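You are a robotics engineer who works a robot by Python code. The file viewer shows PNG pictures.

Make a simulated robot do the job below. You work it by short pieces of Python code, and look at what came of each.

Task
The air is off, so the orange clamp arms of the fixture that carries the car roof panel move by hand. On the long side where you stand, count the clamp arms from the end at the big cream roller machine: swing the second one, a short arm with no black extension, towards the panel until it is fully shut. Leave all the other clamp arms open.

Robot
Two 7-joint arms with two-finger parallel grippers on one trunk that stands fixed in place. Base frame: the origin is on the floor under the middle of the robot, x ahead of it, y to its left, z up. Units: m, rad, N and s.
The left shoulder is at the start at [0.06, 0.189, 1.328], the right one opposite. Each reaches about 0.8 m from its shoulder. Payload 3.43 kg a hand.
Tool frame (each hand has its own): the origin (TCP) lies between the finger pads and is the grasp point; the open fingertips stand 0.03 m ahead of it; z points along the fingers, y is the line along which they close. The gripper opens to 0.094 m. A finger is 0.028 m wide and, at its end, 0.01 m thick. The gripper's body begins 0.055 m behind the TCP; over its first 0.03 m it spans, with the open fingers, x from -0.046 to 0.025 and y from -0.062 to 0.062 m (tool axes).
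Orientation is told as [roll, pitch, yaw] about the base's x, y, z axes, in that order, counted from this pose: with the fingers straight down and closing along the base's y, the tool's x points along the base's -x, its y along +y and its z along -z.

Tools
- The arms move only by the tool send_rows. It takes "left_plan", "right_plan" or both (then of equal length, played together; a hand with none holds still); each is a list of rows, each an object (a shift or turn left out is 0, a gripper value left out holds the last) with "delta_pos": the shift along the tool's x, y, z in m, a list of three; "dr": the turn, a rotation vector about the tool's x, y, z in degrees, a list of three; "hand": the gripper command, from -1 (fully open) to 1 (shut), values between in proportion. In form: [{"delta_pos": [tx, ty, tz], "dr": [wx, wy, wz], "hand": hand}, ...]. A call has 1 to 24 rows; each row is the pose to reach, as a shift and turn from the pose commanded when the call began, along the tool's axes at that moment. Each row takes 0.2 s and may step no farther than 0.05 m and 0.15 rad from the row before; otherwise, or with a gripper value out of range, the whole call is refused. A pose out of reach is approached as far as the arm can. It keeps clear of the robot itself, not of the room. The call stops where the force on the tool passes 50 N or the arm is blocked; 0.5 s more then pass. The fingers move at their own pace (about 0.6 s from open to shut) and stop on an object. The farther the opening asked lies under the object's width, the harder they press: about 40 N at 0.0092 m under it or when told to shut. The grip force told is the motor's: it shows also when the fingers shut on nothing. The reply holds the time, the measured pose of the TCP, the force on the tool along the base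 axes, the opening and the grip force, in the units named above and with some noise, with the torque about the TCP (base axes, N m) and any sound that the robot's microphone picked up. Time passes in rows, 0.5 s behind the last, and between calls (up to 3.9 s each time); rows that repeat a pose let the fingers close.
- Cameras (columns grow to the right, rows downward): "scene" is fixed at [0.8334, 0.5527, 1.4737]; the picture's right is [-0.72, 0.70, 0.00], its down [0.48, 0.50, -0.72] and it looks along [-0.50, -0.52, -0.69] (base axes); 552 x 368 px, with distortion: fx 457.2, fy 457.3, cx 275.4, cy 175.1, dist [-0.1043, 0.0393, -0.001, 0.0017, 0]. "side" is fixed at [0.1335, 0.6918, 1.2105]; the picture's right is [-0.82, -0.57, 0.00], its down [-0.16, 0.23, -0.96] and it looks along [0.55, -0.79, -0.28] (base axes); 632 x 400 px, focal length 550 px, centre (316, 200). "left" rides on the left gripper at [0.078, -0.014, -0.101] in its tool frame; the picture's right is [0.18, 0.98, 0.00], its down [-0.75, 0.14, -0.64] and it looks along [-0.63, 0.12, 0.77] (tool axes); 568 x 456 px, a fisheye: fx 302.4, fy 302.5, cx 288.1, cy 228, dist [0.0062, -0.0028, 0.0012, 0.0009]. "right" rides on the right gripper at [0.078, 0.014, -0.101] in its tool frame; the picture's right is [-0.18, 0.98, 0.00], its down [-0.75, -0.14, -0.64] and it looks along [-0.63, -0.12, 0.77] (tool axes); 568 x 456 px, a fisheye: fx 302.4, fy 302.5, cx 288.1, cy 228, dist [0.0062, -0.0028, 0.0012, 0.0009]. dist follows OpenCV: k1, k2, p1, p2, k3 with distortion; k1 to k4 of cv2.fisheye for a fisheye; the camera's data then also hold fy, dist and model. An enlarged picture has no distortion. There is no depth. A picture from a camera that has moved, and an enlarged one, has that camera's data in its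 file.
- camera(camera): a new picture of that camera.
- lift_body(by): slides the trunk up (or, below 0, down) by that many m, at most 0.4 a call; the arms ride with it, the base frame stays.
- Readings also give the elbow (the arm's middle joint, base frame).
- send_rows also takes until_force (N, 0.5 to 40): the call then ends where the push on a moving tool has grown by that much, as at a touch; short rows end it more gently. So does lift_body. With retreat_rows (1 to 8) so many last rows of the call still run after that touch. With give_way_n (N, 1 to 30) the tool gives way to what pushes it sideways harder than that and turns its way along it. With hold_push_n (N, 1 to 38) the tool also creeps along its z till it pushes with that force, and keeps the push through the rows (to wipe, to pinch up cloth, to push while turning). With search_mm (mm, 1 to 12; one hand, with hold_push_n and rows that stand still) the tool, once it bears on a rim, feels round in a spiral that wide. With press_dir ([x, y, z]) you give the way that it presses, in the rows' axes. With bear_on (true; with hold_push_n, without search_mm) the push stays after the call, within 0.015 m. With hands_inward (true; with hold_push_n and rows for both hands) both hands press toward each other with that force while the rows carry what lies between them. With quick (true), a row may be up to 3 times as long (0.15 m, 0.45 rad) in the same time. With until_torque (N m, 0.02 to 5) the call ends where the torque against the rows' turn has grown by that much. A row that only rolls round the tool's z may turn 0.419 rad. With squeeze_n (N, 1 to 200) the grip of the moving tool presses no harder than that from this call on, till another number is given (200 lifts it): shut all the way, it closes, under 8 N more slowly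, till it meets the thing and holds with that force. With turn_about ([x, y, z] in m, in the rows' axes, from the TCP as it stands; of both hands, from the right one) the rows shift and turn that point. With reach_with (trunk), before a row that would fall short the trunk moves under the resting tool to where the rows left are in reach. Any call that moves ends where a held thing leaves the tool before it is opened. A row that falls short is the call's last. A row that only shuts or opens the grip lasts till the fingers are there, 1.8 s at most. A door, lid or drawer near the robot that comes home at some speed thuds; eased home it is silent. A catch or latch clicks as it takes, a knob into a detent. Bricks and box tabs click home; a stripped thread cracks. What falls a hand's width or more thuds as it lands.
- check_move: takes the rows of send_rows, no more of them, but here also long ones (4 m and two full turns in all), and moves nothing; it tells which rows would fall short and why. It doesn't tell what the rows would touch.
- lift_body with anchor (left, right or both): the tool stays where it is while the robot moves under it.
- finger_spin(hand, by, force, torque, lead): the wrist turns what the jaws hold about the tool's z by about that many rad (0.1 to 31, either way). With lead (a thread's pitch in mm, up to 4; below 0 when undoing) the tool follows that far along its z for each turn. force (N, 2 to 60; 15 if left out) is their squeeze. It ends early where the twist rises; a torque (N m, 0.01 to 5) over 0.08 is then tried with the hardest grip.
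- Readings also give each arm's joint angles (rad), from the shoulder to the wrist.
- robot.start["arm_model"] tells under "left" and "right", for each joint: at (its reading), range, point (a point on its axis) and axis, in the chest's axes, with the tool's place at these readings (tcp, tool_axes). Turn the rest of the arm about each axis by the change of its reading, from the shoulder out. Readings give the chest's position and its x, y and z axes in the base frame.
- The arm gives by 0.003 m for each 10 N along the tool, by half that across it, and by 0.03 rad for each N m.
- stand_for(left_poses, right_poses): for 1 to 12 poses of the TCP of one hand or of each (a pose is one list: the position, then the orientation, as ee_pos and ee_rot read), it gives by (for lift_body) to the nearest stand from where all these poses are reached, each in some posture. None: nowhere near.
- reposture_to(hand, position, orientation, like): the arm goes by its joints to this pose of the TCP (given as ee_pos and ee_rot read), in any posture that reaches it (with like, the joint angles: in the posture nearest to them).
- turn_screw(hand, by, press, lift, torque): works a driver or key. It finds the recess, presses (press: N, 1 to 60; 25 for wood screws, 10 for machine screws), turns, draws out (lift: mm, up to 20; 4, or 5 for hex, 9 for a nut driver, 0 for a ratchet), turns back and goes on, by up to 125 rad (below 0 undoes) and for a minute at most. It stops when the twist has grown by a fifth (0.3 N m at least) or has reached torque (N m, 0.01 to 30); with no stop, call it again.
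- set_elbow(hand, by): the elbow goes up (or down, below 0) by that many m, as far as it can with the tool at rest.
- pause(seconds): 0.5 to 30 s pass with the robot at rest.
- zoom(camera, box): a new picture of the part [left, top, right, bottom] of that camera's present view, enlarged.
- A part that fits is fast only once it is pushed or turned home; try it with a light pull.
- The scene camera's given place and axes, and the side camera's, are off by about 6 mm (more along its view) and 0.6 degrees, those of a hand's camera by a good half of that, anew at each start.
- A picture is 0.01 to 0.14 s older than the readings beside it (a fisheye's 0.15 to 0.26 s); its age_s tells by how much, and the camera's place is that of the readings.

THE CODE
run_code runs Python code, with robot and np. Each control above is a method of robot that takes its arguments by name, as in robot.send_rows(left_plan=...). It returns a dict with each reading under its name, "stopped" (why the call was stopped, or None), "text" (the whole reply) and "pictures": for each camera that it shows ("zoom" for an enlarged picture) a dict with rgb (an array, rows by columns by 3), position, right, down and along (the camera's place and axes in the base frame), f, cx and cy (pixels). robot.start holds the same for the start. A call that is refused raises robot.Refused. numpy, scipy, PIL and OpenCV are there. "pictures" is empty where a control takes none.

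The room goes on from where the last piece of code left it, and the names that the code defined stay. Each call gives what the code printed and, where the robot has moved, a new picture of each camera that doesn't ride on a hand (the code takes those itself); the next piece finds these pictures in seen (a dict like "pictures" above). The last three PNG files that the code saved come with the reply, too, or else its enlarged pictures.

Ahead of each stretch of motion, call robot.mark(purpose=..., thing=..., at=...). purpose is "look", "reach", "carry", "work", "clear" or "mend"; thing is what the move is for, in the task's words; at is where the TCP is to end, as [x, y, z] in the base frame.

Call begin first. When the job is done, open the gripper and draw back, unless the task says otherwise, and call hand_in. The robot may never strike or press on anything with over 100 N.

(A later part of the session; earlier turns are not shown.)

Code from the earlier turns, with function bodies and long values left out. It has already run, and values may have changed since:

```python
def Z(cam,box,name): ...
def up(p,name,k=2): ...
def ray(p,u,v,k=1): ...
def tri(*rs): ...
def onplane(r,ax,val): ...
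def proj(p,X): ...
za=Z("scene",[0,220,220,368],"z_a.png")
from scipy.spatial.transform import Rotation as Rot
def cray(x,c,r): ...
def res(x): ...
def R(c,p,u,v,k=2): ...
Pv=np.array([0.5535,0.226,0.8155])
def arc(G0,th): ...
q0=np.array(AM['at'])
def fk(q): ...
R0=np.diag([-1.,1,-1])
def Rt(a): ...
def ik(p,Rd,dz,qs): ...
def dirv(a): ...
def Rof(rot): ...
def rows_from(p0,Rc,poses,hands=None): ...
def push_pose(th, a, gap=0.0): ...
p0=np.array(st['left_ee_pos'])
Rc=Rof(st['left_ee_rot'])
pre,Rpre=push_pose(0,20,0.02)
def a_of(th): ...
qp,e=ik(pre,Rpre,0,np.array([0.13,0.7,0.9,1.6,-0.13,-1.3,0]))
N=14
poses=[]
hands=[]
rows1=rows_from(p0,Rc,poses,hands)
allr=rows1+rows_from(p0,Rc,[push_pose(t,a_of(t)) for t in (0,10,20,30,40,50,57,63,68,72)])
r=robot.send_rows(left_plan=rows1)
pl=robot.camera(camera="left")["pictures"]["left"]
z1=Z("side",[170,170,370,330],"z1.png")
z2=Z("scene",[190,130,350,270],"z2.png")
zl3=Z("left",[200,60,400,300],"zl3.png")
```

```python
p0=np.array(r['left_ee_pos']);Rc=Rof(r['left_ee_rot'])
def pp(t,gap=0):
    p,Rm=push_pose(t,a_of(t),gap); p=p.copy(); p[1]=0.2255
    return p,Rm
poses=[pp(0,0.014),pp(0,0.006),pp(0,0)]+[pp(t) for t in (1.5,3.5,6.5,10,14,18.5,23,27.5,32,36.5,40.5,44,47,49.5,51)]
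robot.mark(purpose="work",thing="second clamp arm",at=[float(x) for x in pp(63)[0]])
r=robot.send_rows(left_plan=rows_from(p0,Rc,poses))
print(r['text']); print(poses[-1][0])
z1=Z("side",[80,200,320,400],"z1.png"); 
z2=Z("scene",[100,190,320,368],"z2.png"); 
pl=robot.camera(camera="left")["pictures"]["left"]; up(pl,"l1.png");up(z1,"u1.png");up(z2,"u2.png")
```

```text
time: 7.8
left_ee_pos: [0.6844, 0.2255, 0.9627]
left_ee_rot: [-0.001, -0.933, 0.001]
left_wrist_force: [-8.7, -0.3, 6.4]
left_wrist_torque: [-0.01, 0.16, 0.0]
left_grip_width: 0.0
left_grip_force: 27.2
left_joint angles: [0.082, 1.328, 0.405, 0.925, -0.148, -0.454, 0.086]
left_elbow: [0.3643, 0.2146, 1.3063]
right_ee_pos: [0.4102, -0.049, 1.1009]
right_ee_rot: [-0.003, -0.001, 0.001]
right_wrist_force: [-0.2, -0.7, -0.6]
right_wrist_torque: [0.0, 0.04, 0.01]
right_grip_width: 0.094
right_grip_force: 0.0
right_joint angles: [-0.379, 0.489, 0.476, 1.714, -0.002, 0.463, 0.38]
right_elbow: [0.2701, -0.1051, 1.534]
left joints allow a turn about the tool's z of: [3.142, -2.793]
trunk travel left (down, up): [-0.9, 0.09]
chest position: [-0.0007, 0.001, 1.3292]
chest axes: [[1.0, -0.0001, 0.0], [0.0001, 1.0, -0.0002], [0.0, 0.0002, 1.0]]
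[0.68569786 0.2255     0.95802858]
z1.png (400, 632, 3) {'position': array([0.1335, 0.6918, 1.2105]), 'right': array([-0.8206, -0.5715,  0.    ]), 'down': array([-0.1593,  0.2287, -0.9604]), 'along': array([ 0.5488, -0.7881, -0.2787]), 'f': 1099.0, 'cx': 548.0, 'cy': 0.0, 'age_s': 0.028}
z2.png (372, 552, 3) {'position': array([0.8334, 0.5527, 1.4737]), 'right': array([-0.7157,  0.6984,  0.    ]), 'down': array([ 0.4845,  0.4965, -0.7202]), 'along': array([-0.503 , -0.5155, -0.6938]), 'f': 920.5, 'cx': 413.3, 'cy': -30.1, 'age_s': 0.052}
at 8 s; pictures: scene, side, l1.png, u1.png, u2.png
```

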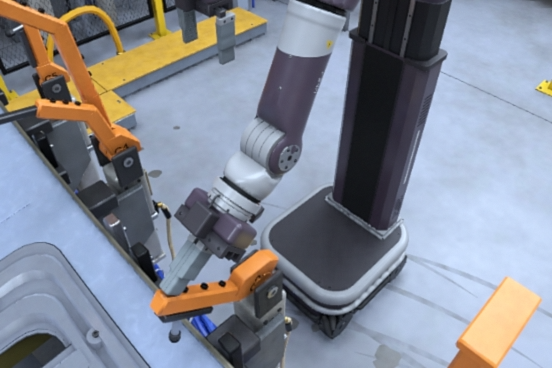

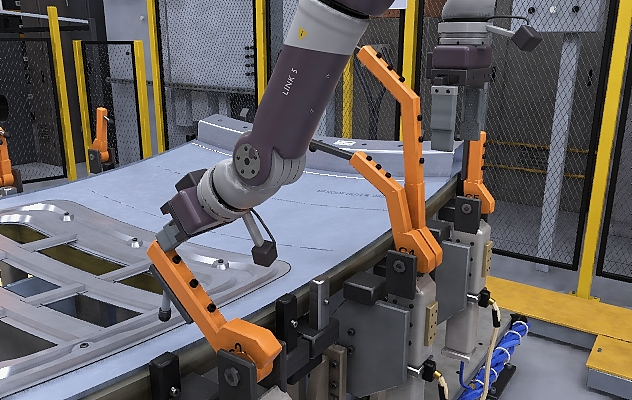

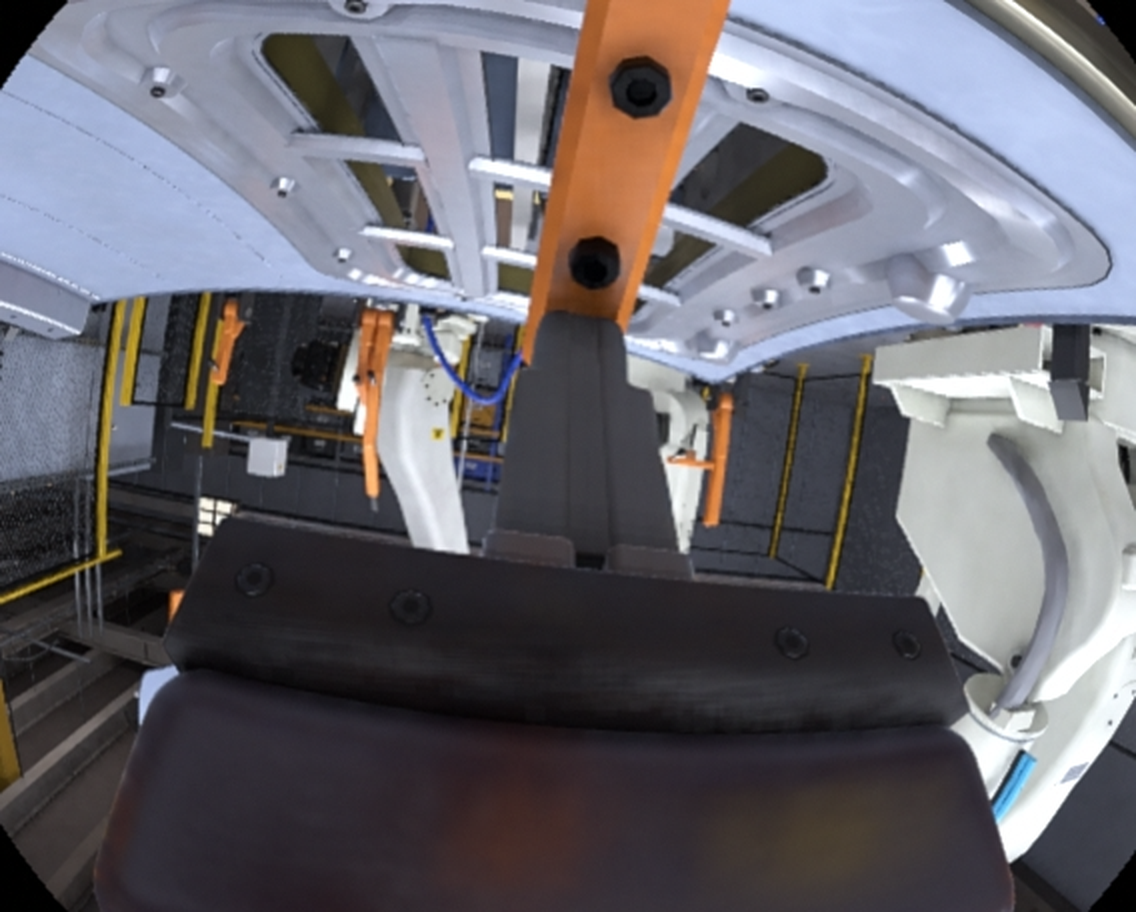

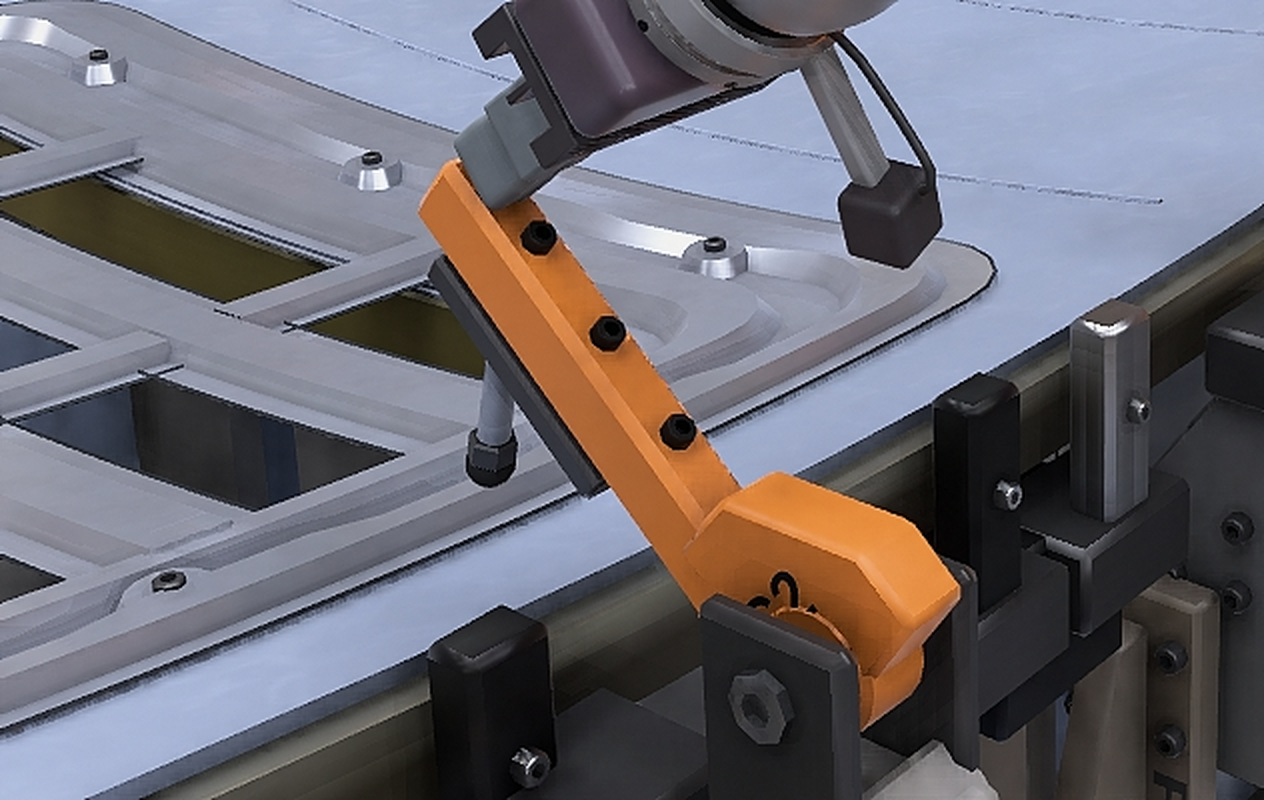

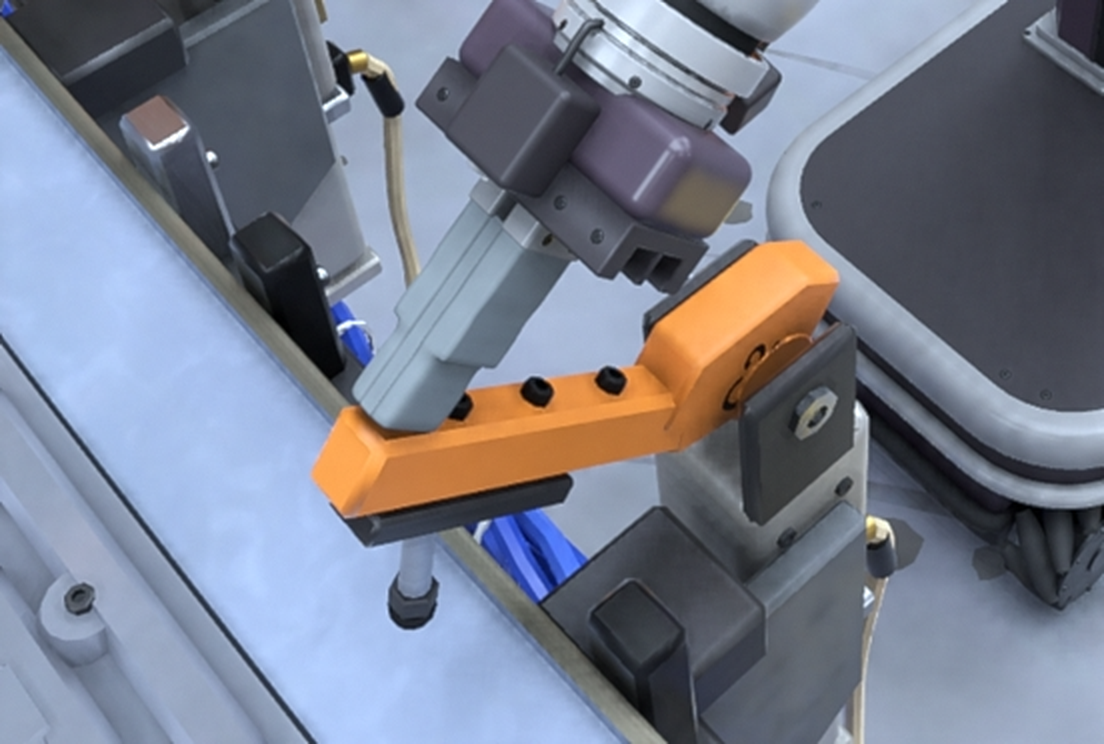

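```python
def ang(X,X0): 
    a=np.array(X)-Pv;b=np.array(X0)-Pv
    return np.degrees(np.arctan2(a[0],a[2])-np.arctan2(b[0],b[2]))
B0=[0.6512,0.2265,0.9512]
b=tri(R('scene',z2,412,608),R('side',z1,491,465));print(b,ang(b[0],B0))
print(ang(onplane(R('side',z1,542,235),1,0.2257),[0.5534,0.2256,0.9878]))
pc,Rc=poses[-1]
poses2=[pp(t) for t in np.arange(52.25,72.1,1.25)]
rows=rows_from(pc,Rc,poses2)
print(robot.check_move(left_plan=rows)['text'])
robot.mark(purpose="work",thing="second clamp arm",at=[float(x) for x in pp(64)[0]])
r=robot.send_rows(left_plan=rows,until_force=18)
print(r['text'])
z1=Z("side",[80,200,320,400],"z1.png"); 
z2=Z("scene",[100,190,320,368],"z2.png"); 
z3=Z("side",[120,310,220,390],"z3.png"); 
up(z3,"u3.png");up(z1,"u1.png");up(z2,"u2.png")
```

```text
(array([0.7203, 0.2258, 0.8295]), [0.0003, 0.0003]) 49.44947196189895
49.493434985373455
every row is in reach
time: 11.4
left_ee_pos: [0.7137, 0.2264, 0.924]
left_ee_rot: [0.0, -0.828, 0.002]
left_wrist_force: [-3.6, -0.4, 4.0]
left_wrist_torque: [-0.04, 0.1, -0.02]
left_grip_width: 0.0
left_grip_force: 27.4
left_joint angles: [0.075, 1.656, 0.122, 0.681, -0.365, -0.152, 0.311]
left_elbow: [0.3659, 0.2131, 1.2494]
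right_ee_pos: [0.4097, -0.0493, 1.1009]
right_ee_rot: [-0.001, -0.001, 0.001]
right_wrist_force: [-0.3, 0.2, 0.1]
right_wrist_torque: [0.03, -0.05, 0.01]
right_grip_width: 0.094
right_grip_force: 0.1
right_joint angles: [-0.379, 0.489, 0.476, 1.714, -0.002, 0.464, 0.38]
right_elbow: [0.2696, -0.1053, 1.5298]
left joints allow a turn about the tool's z of: [5.585, -2.793]
trunk travel left (down, up): [-0.902, 0.088]
chest position: [-0.0004, -0.0006, 1.3303]
chest axes: [[1.0, -0.0002, 0.0005], [0.0002, 1.0, 0.0001], [-0.0005, -0.0001, 1.0]]
stopped in row 16 (left hand): the force on the tool changed by as much as was asked; the commanded pose now lies on the row's line, as far along as the tool got
z1.png (400, 632, 3) {'position': array([0.1335, 0.6918, 1.2105]), 'right': array([-0.8206, -0.5715,  0.    ]), 'down': array([-0.1593,  0.2287, -0.9604]), 'along': array([ 0.5488, -0.7881, -0.2787]), 'f': 1099.0, 'cx': 548.0, 'cy': 0.0, 'age_s': 0.025}
z2.png (372, 552, 3) {'position': array([0.8334, 0.5527, 1.4737]), 'right': array([-0.7157,  0.6984,  0.    ]), 'down': array([ 0.4845,  0.4965, -0.7202]), 'along': array([-0.503 , -0.5155, -0.6938]), 'f': 920.5, 'cx': 413.3, 'cy': -30.1, 'age_s': 0.05}
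z3.png (400, 632, 3) {'position': array([0.1335, 0.6918, 1.2105]), 'right': array([-0.8206, -0.5715,  0.    ]), 'down': array([-0.1593,  0.2287, -0.9604]), 'along': array([ 0.5488, -0.7881, -0.2787]), 'f': 2747.5, 'cx': 1046.0, 'cy': -550.0, 'age_s': 0.025}
at 11 s; pictures: scene, side, u3.png, u1.png, u2.png
```

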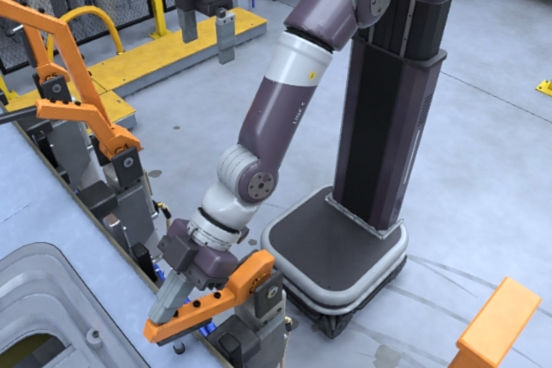

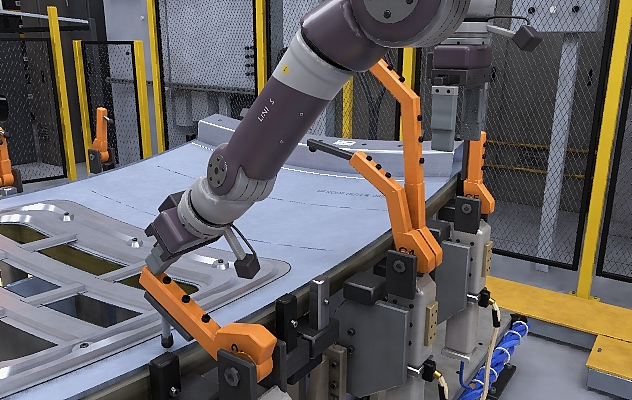

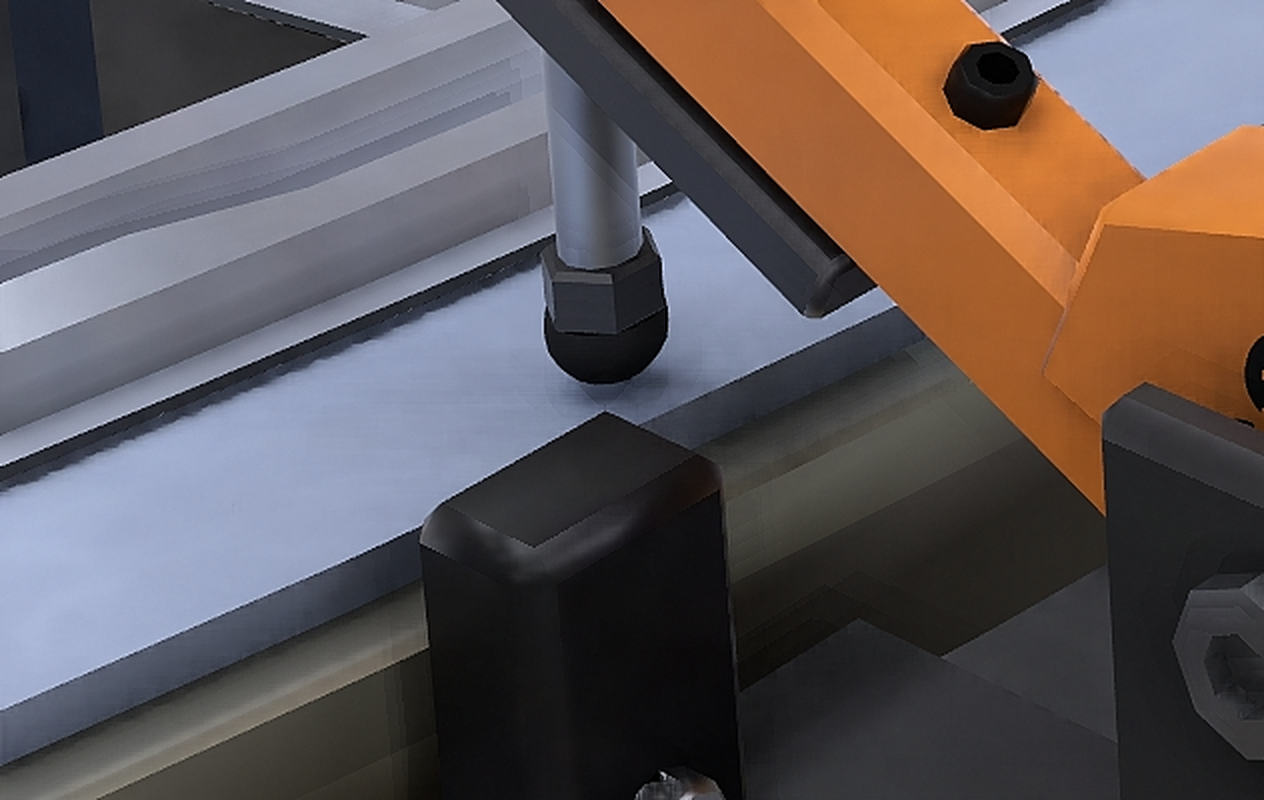

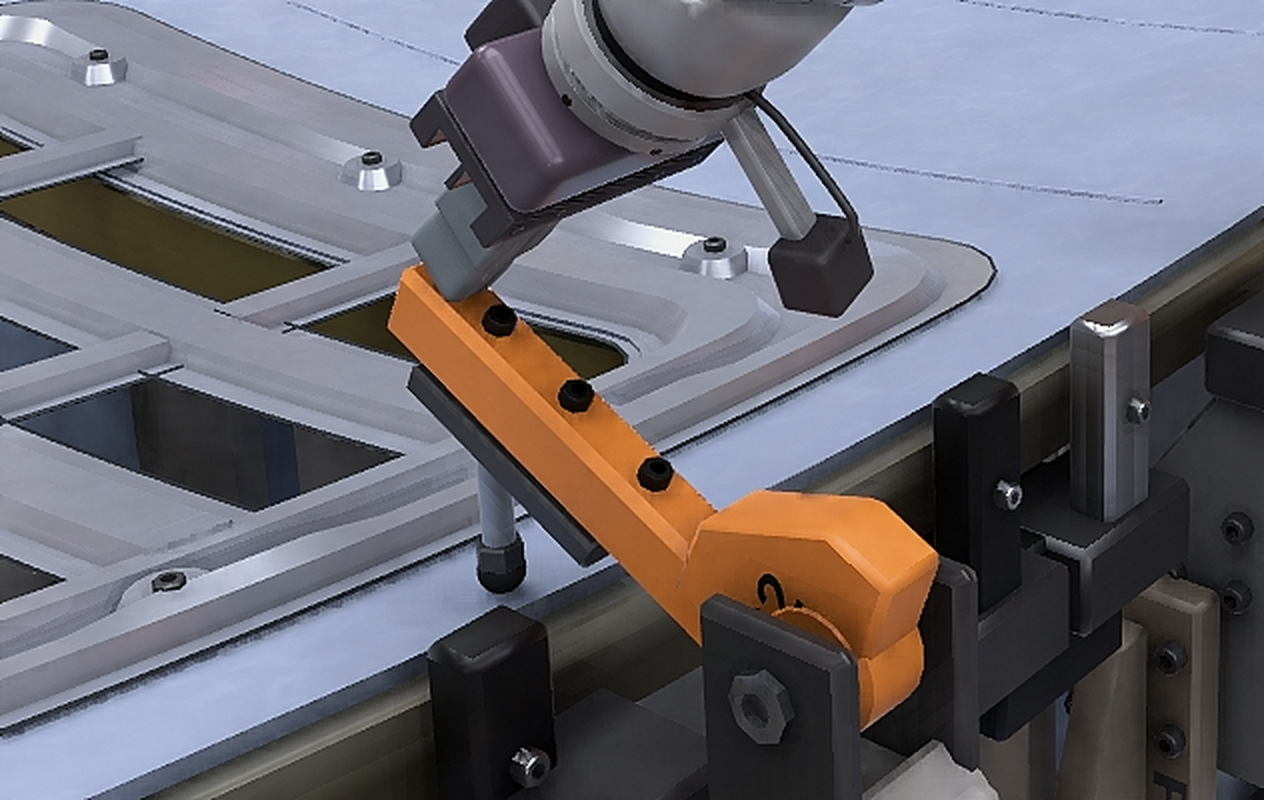

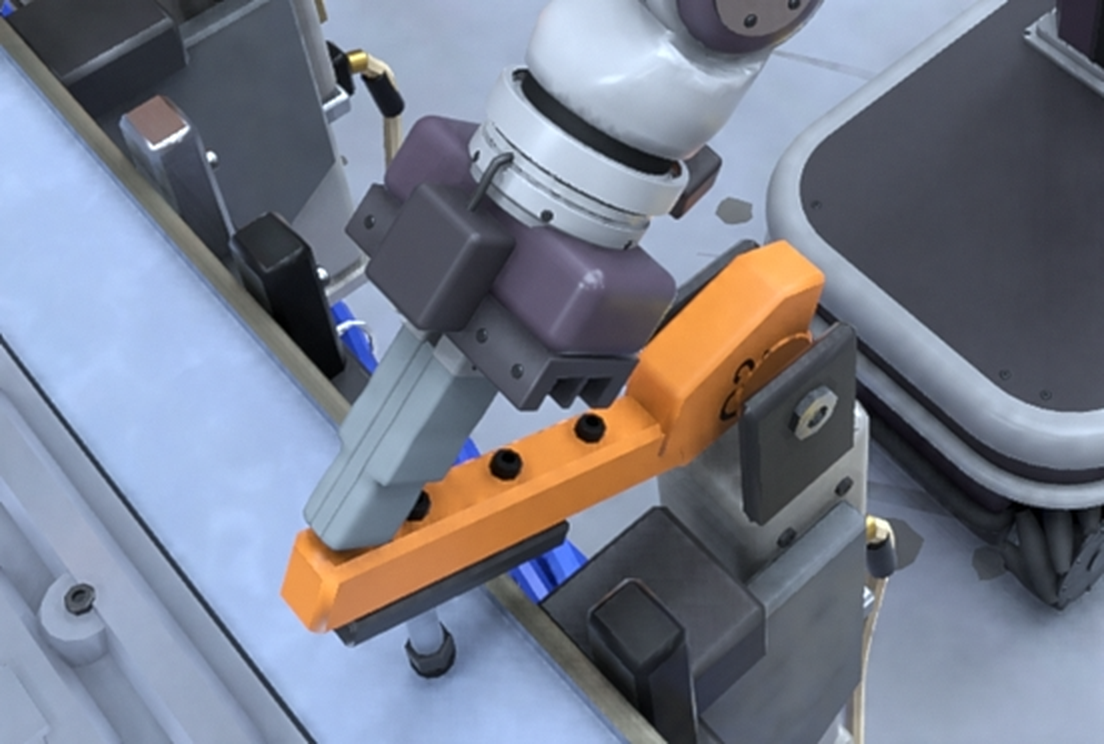

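```python
z4=Z("scene",[150,320,210,368],"z4.png"); up(z4,"u4.png")
z5=Z("side",[140,320,200,365],"z5.png"); up(z5,"u5.png")
z6=Z("right",[440,170,568,300],"z6.png"); up(z6,"u6.png")
b=tri(R('scene',z2,430,655),R('side',z3,606,325));print(b,ang(b[0],B0))
print(ang(onplane(R('side',z1,502,314),1,0.2257),[0.5534,0.2256,0.9878]))
# panel edge lines as plane intersections
def plane(c,p,a,b):
    o,d1=R(c,p,*a);_,d2=R(c,p,*b);n=np.cross(d1,d2);return n/np.linalg.norm(n),o
def at_y(pl1,pl2,y):
    A=np.array([pl1[0],pl2[0],[0,1,0]]);return np.linalg.solve(A,[pl1[0]@pl1[1],pl2[0]@pl2[1],y]).round(4)
print('outer edge',at_y(plane('side',z3,(0,712),(880,290)),plane('scene',za,(860,440),(1100,712)),0.226))
print('frame edge',at_y(plane('side',z3,(0,478),(540,256)),plane('scene',za,(640,565),(778,740)),0.226))
```

```text
z4.png (372, 552, 3) {'position': array([0.8334, 0.5527, 1.4737]), 'right': array([-0.7157,  0.6984,  0.    ]), 'down': array([ 0.4845,  0.4965, -0.7202]), 'along': array([-0.503 , -0.5155, -0.6938]), 'f': 3311.6, 'cx': 983.8, 'cy': -1064.2, 'age_s': 0.05}
z5.png (400, 632, 3) {'position': array([0.1335, 0.6918, 1.2105]), 'right': array([-0.8206, -0.5715,  0.    ]), 'down': array([-0.1593,  0.2287, -0.9604]), 'along': array([ 0.5488, -0.7881, -0.2787]), 'f': 4884.4, 'cx': 1613.8, 'cy': -1066.7, 'age_s': 0.025}
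z6.png (568, 568, 3) {'position': array([ 0.3323, -0.0358,  1.2025]), 'right': array([ 0.185 ,  0.9827, -0.0024]), 'down': array([ 0.754 , -0.1404,  0.6417]), 'along': array([ 0.6302, -0.1206, -0.767 ]), 'f': 702.4, 'cx': -385.6, 'cy': 259.0, 'age_s': 0.214}
(array([0.7191, 0.225 , 0.7871]), [0.0002, 0.0002]) 63.97864482830747
63.67638746865631
outer edge [0.6921 0.226  0.7906]
frame edge [0.768  0.226  0.7721]
at 11 s; pictures: u5.png, z6.png, u6.png
```

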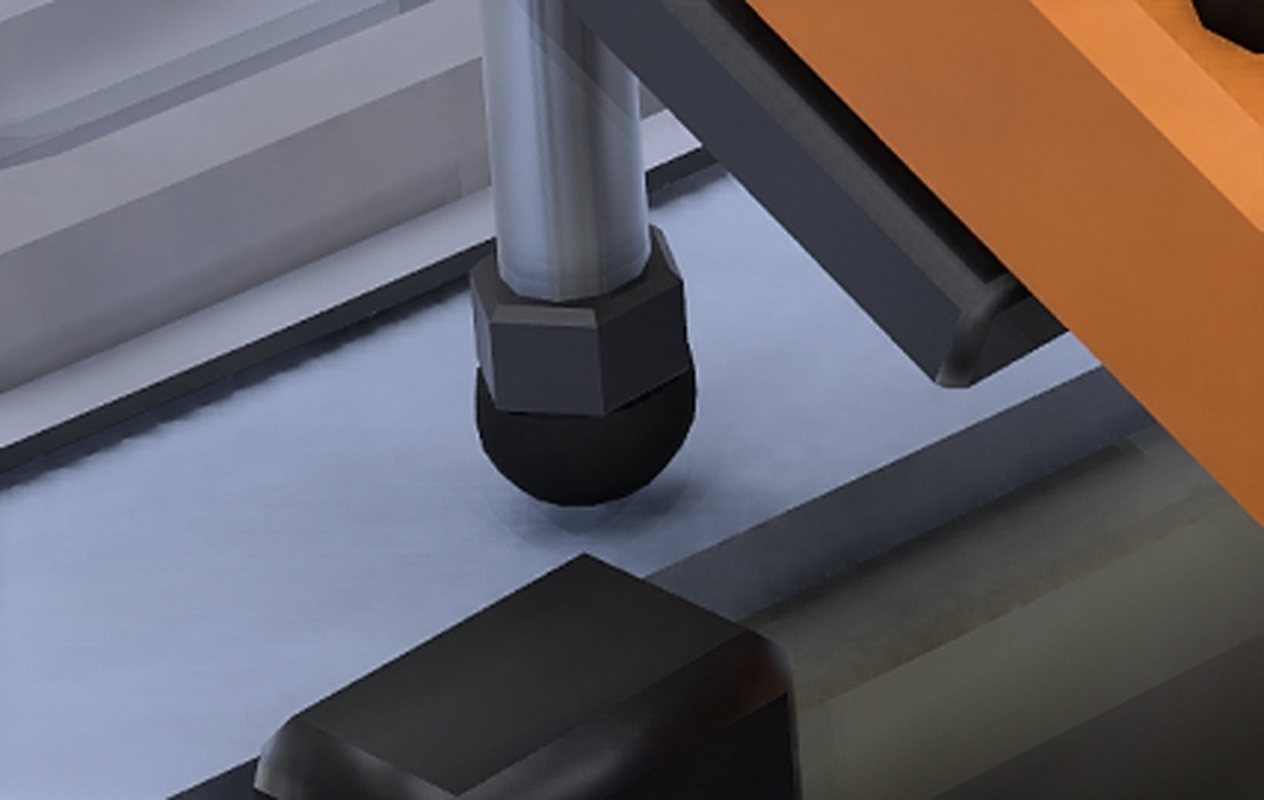

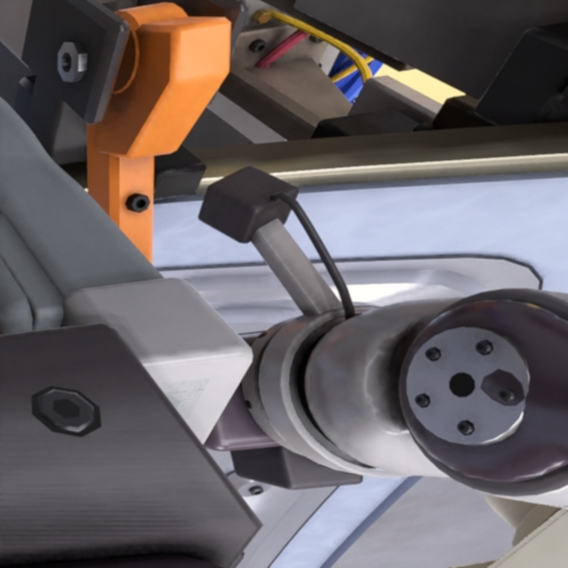

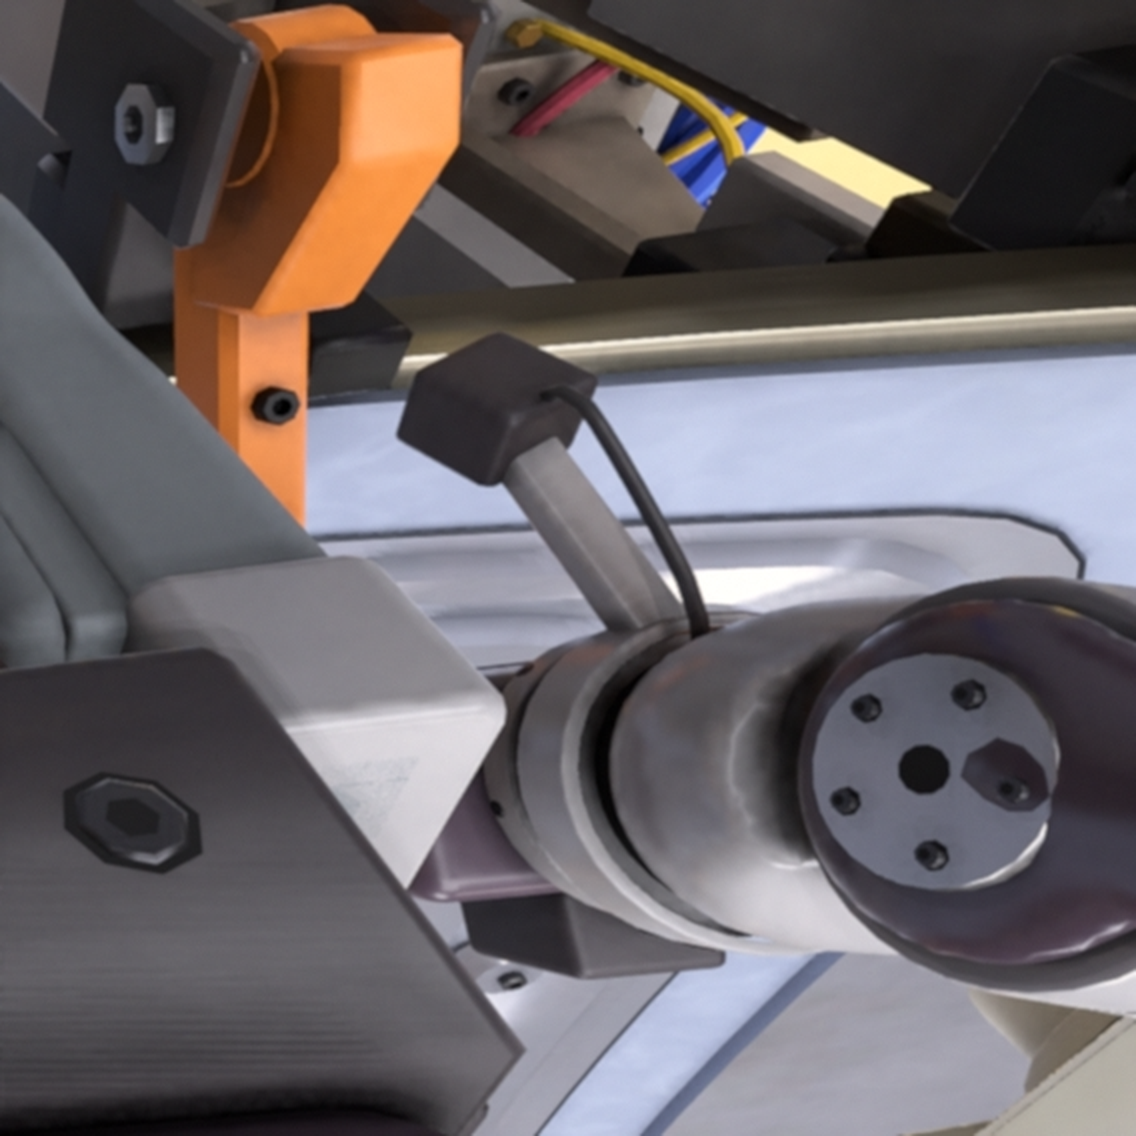

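```python
p0=np.array(r['left_ee_pos']);Rc=Rof(r['left_ee_rot'])
end=np.array([0.585,0.226,1.06]); c1=p0+0.07*np.array([-0.5,0,0.866])
N=10;poses=[];hands=[]
for i in range(1,N+1):
    s=i/N; w=0.3*s+0.7*(3*s*s-2*s**3)
    poses.append(((1-w)**2*p0+2*w*(1-w)*c1+w*w*end,Rc)); hands.append(float(np.clip(1-2*(i-2)/5,-1,1)))
rows=rows_from(p0,Rc,poses,hands)
ck=robot.check_move(left_plan=rows)['text'];print(ck)
if 'every row' in ck:
    robot.mark(purpose="clear",thing="second clamp arm",at=[float(x) for x in end])
    r=robot.send_rows(left_plan=rows)
    print(r['text'])
    z5b=Z("side",[140,320,200,365],"z5b.png")
    z1b=Z("side",[80,200,320,400],"z1b.png")
    pl=robot.camera(camera="left")["pictures"]["left"]
    up(z5b,"u5b.png");up(z1b,"u1b.png");up(pl,"l2.png")
```

```text
every row is in reach
time: 13.8
left_ee_pos: [0.5862, 0.2266, 1.0562]
left_ee_rot: [-0.001, -0.837, 0.002]
left_wrist_force: [0.6, 0.8, -0.4]
left_wrist_torque: [0.03, -0.01, 0.01]
left_grip_width: 0.0944
left_grip_force: 0.1
left_joint angles: [0.096, 0.726, 0.649, 1.496, -0.129, -0.569, 0.045]
left_elbow: [0.3265, 0.2171, 1.4488]
right_ee_pos: [0.4107, -0.05, 1.1006]
right_ee_rot: [-0.003, 0.0, 0.001]
right_wrist_force: [-0.5, 0.8, -0.6]
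right_wrist_torque: [-0.01, 0.02, -0.01]
right_grip_width: 0.094
right_grip_force: 0.0
right_joint angles: [-0.379, 0.485, 0.478, 1.717, -0.002, 0.461, 0.382]
right_elbow: [0.2663, -0.1062, 1.5333]
left joints allow a turn about the tool's z of: [2.967, -2.967]
trunk travel left (down, up): [-0.902, 0.088]
chest position: [0.0033, 0.0005, 1.3302]
chest axes: [[1.0, 0.0, -0.0018], [0.0, 1.0, -0.0004], [0.0018, 0.0004, 1.0]]
z5b.png (400, 632, 3) {'position': array([0.1335, 0.6918, 1.2105]), 'right': array([-0.8206, -0.5715,  0.    ]), 'down': array([-0.1593,  0.2287, -0.9604]), 'along': array([ 0.5488, -0.7881, -0.2787]), 'f': 4884.4, 'cx': 1613.8, 'cy': -1066.7, 'age_s': 0.041}
z1b.png (400, 632, 3) {'position': array([0.1335, 0.6918, 1.2105]), 'right': array([-0.8206, -0.5715,  0.    ]), 'down': array([-0.1593,  0.2287, -0.9604]), 'along': array([ 0.5488, -0.7881, -0.2787]), 'f': 1099.0, 'cx': 548.0, 'cy': 0.0, 'age_s': 0.041}
at 14 s; pictures: scene, side, u5b.png, u1b.png, l2.png
```

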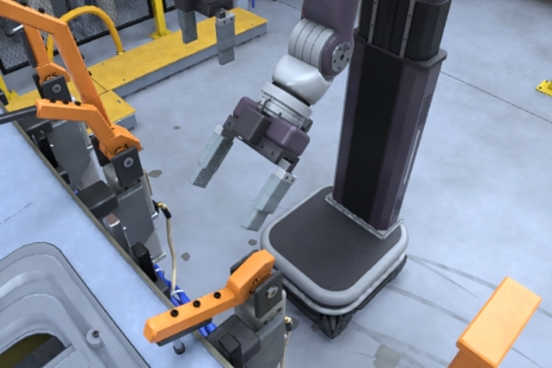

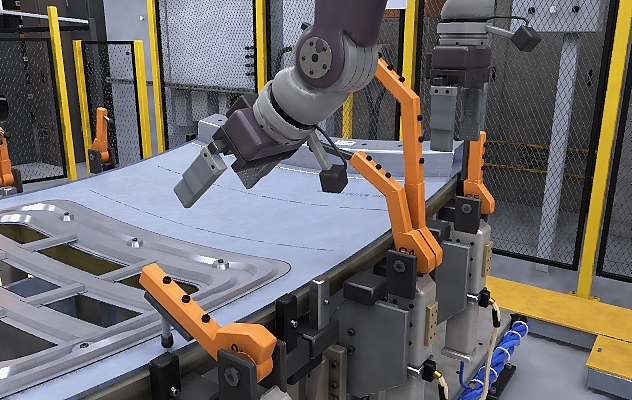

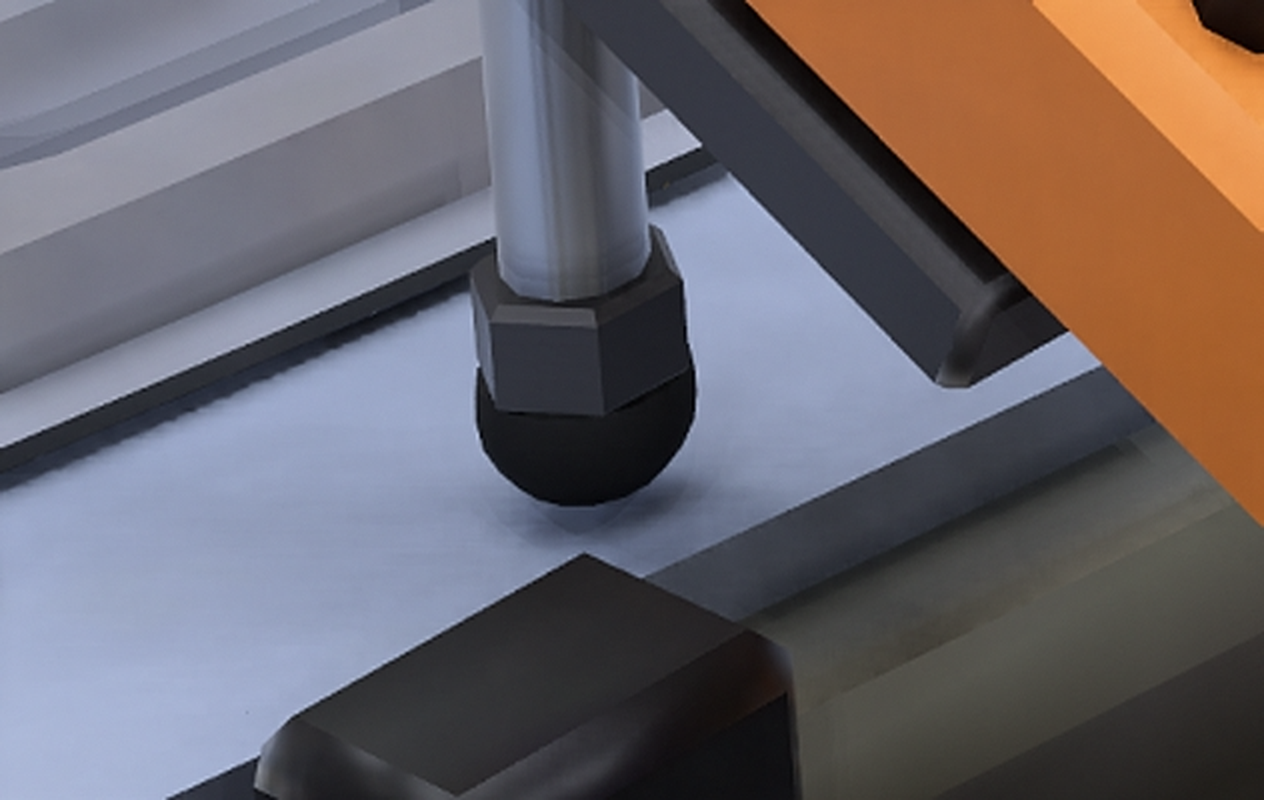

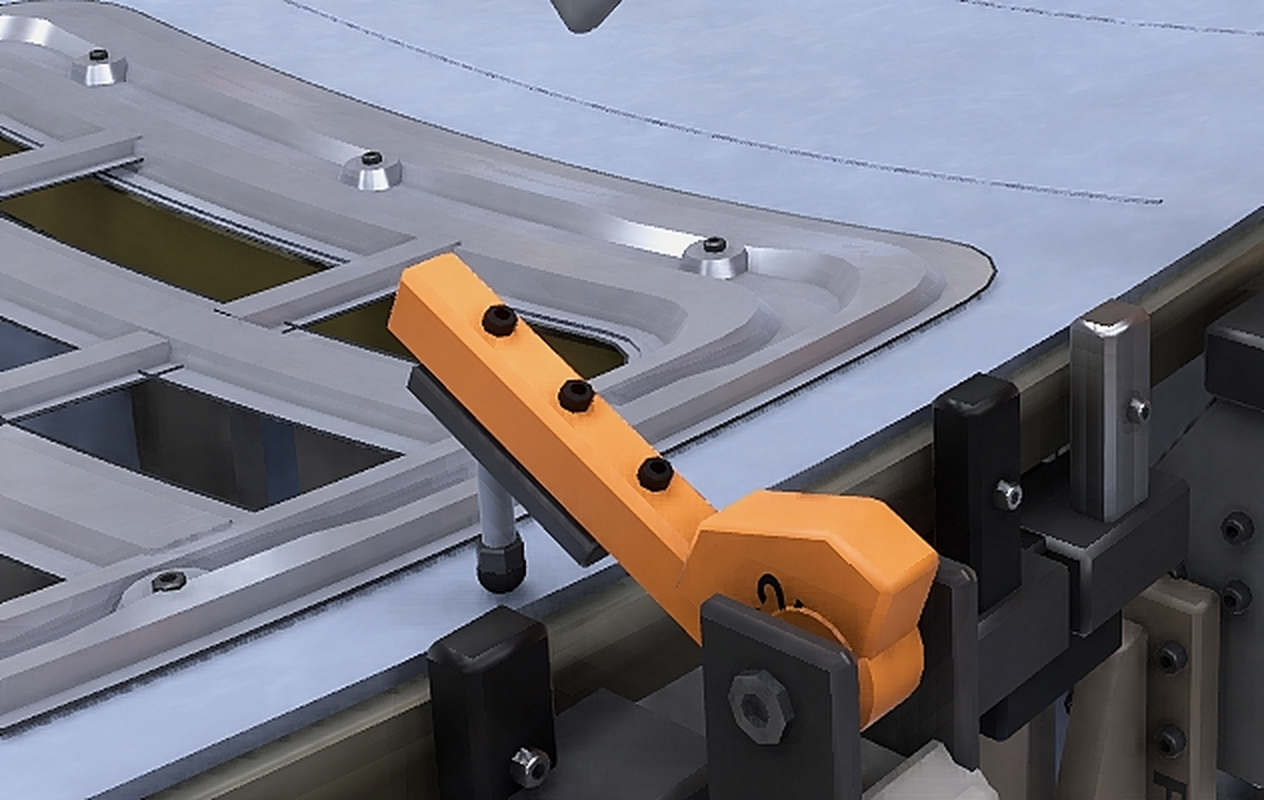

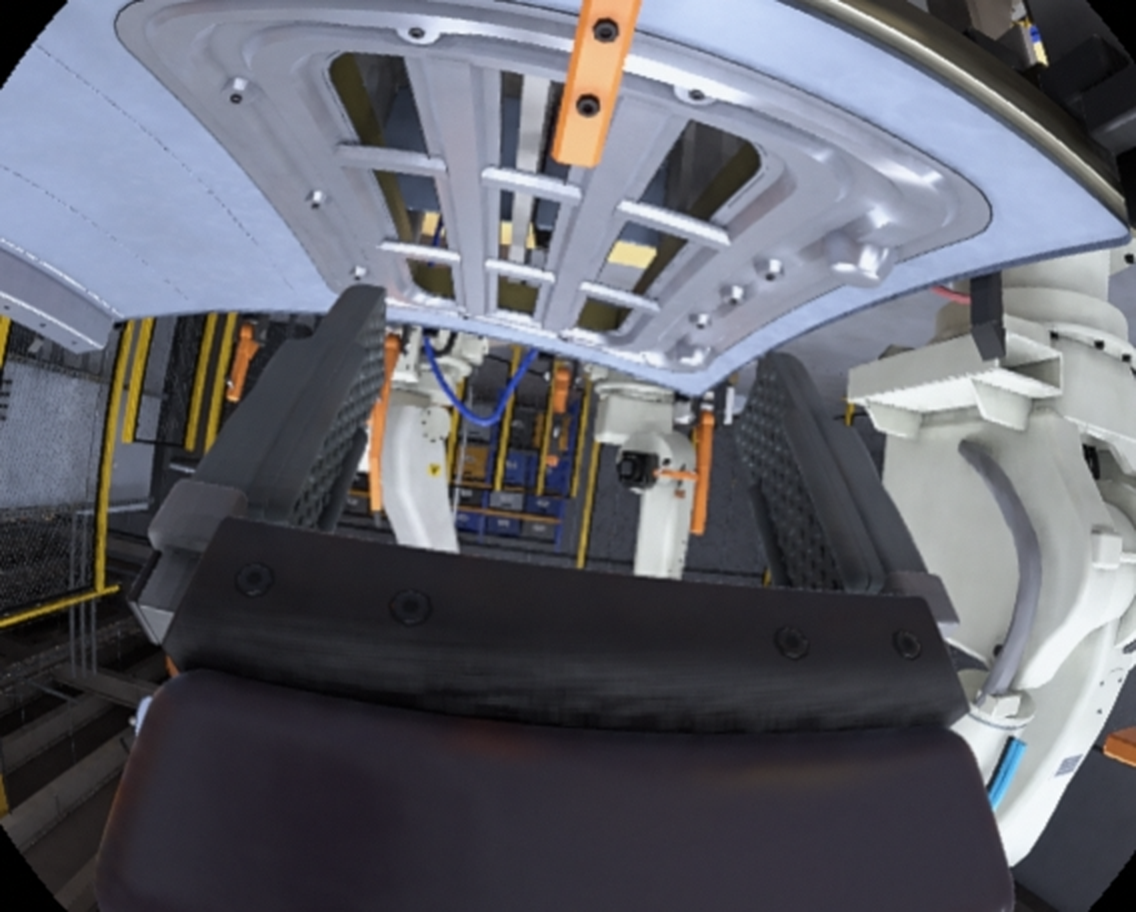

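Request:
hand_in()

```text
Handed in.
```

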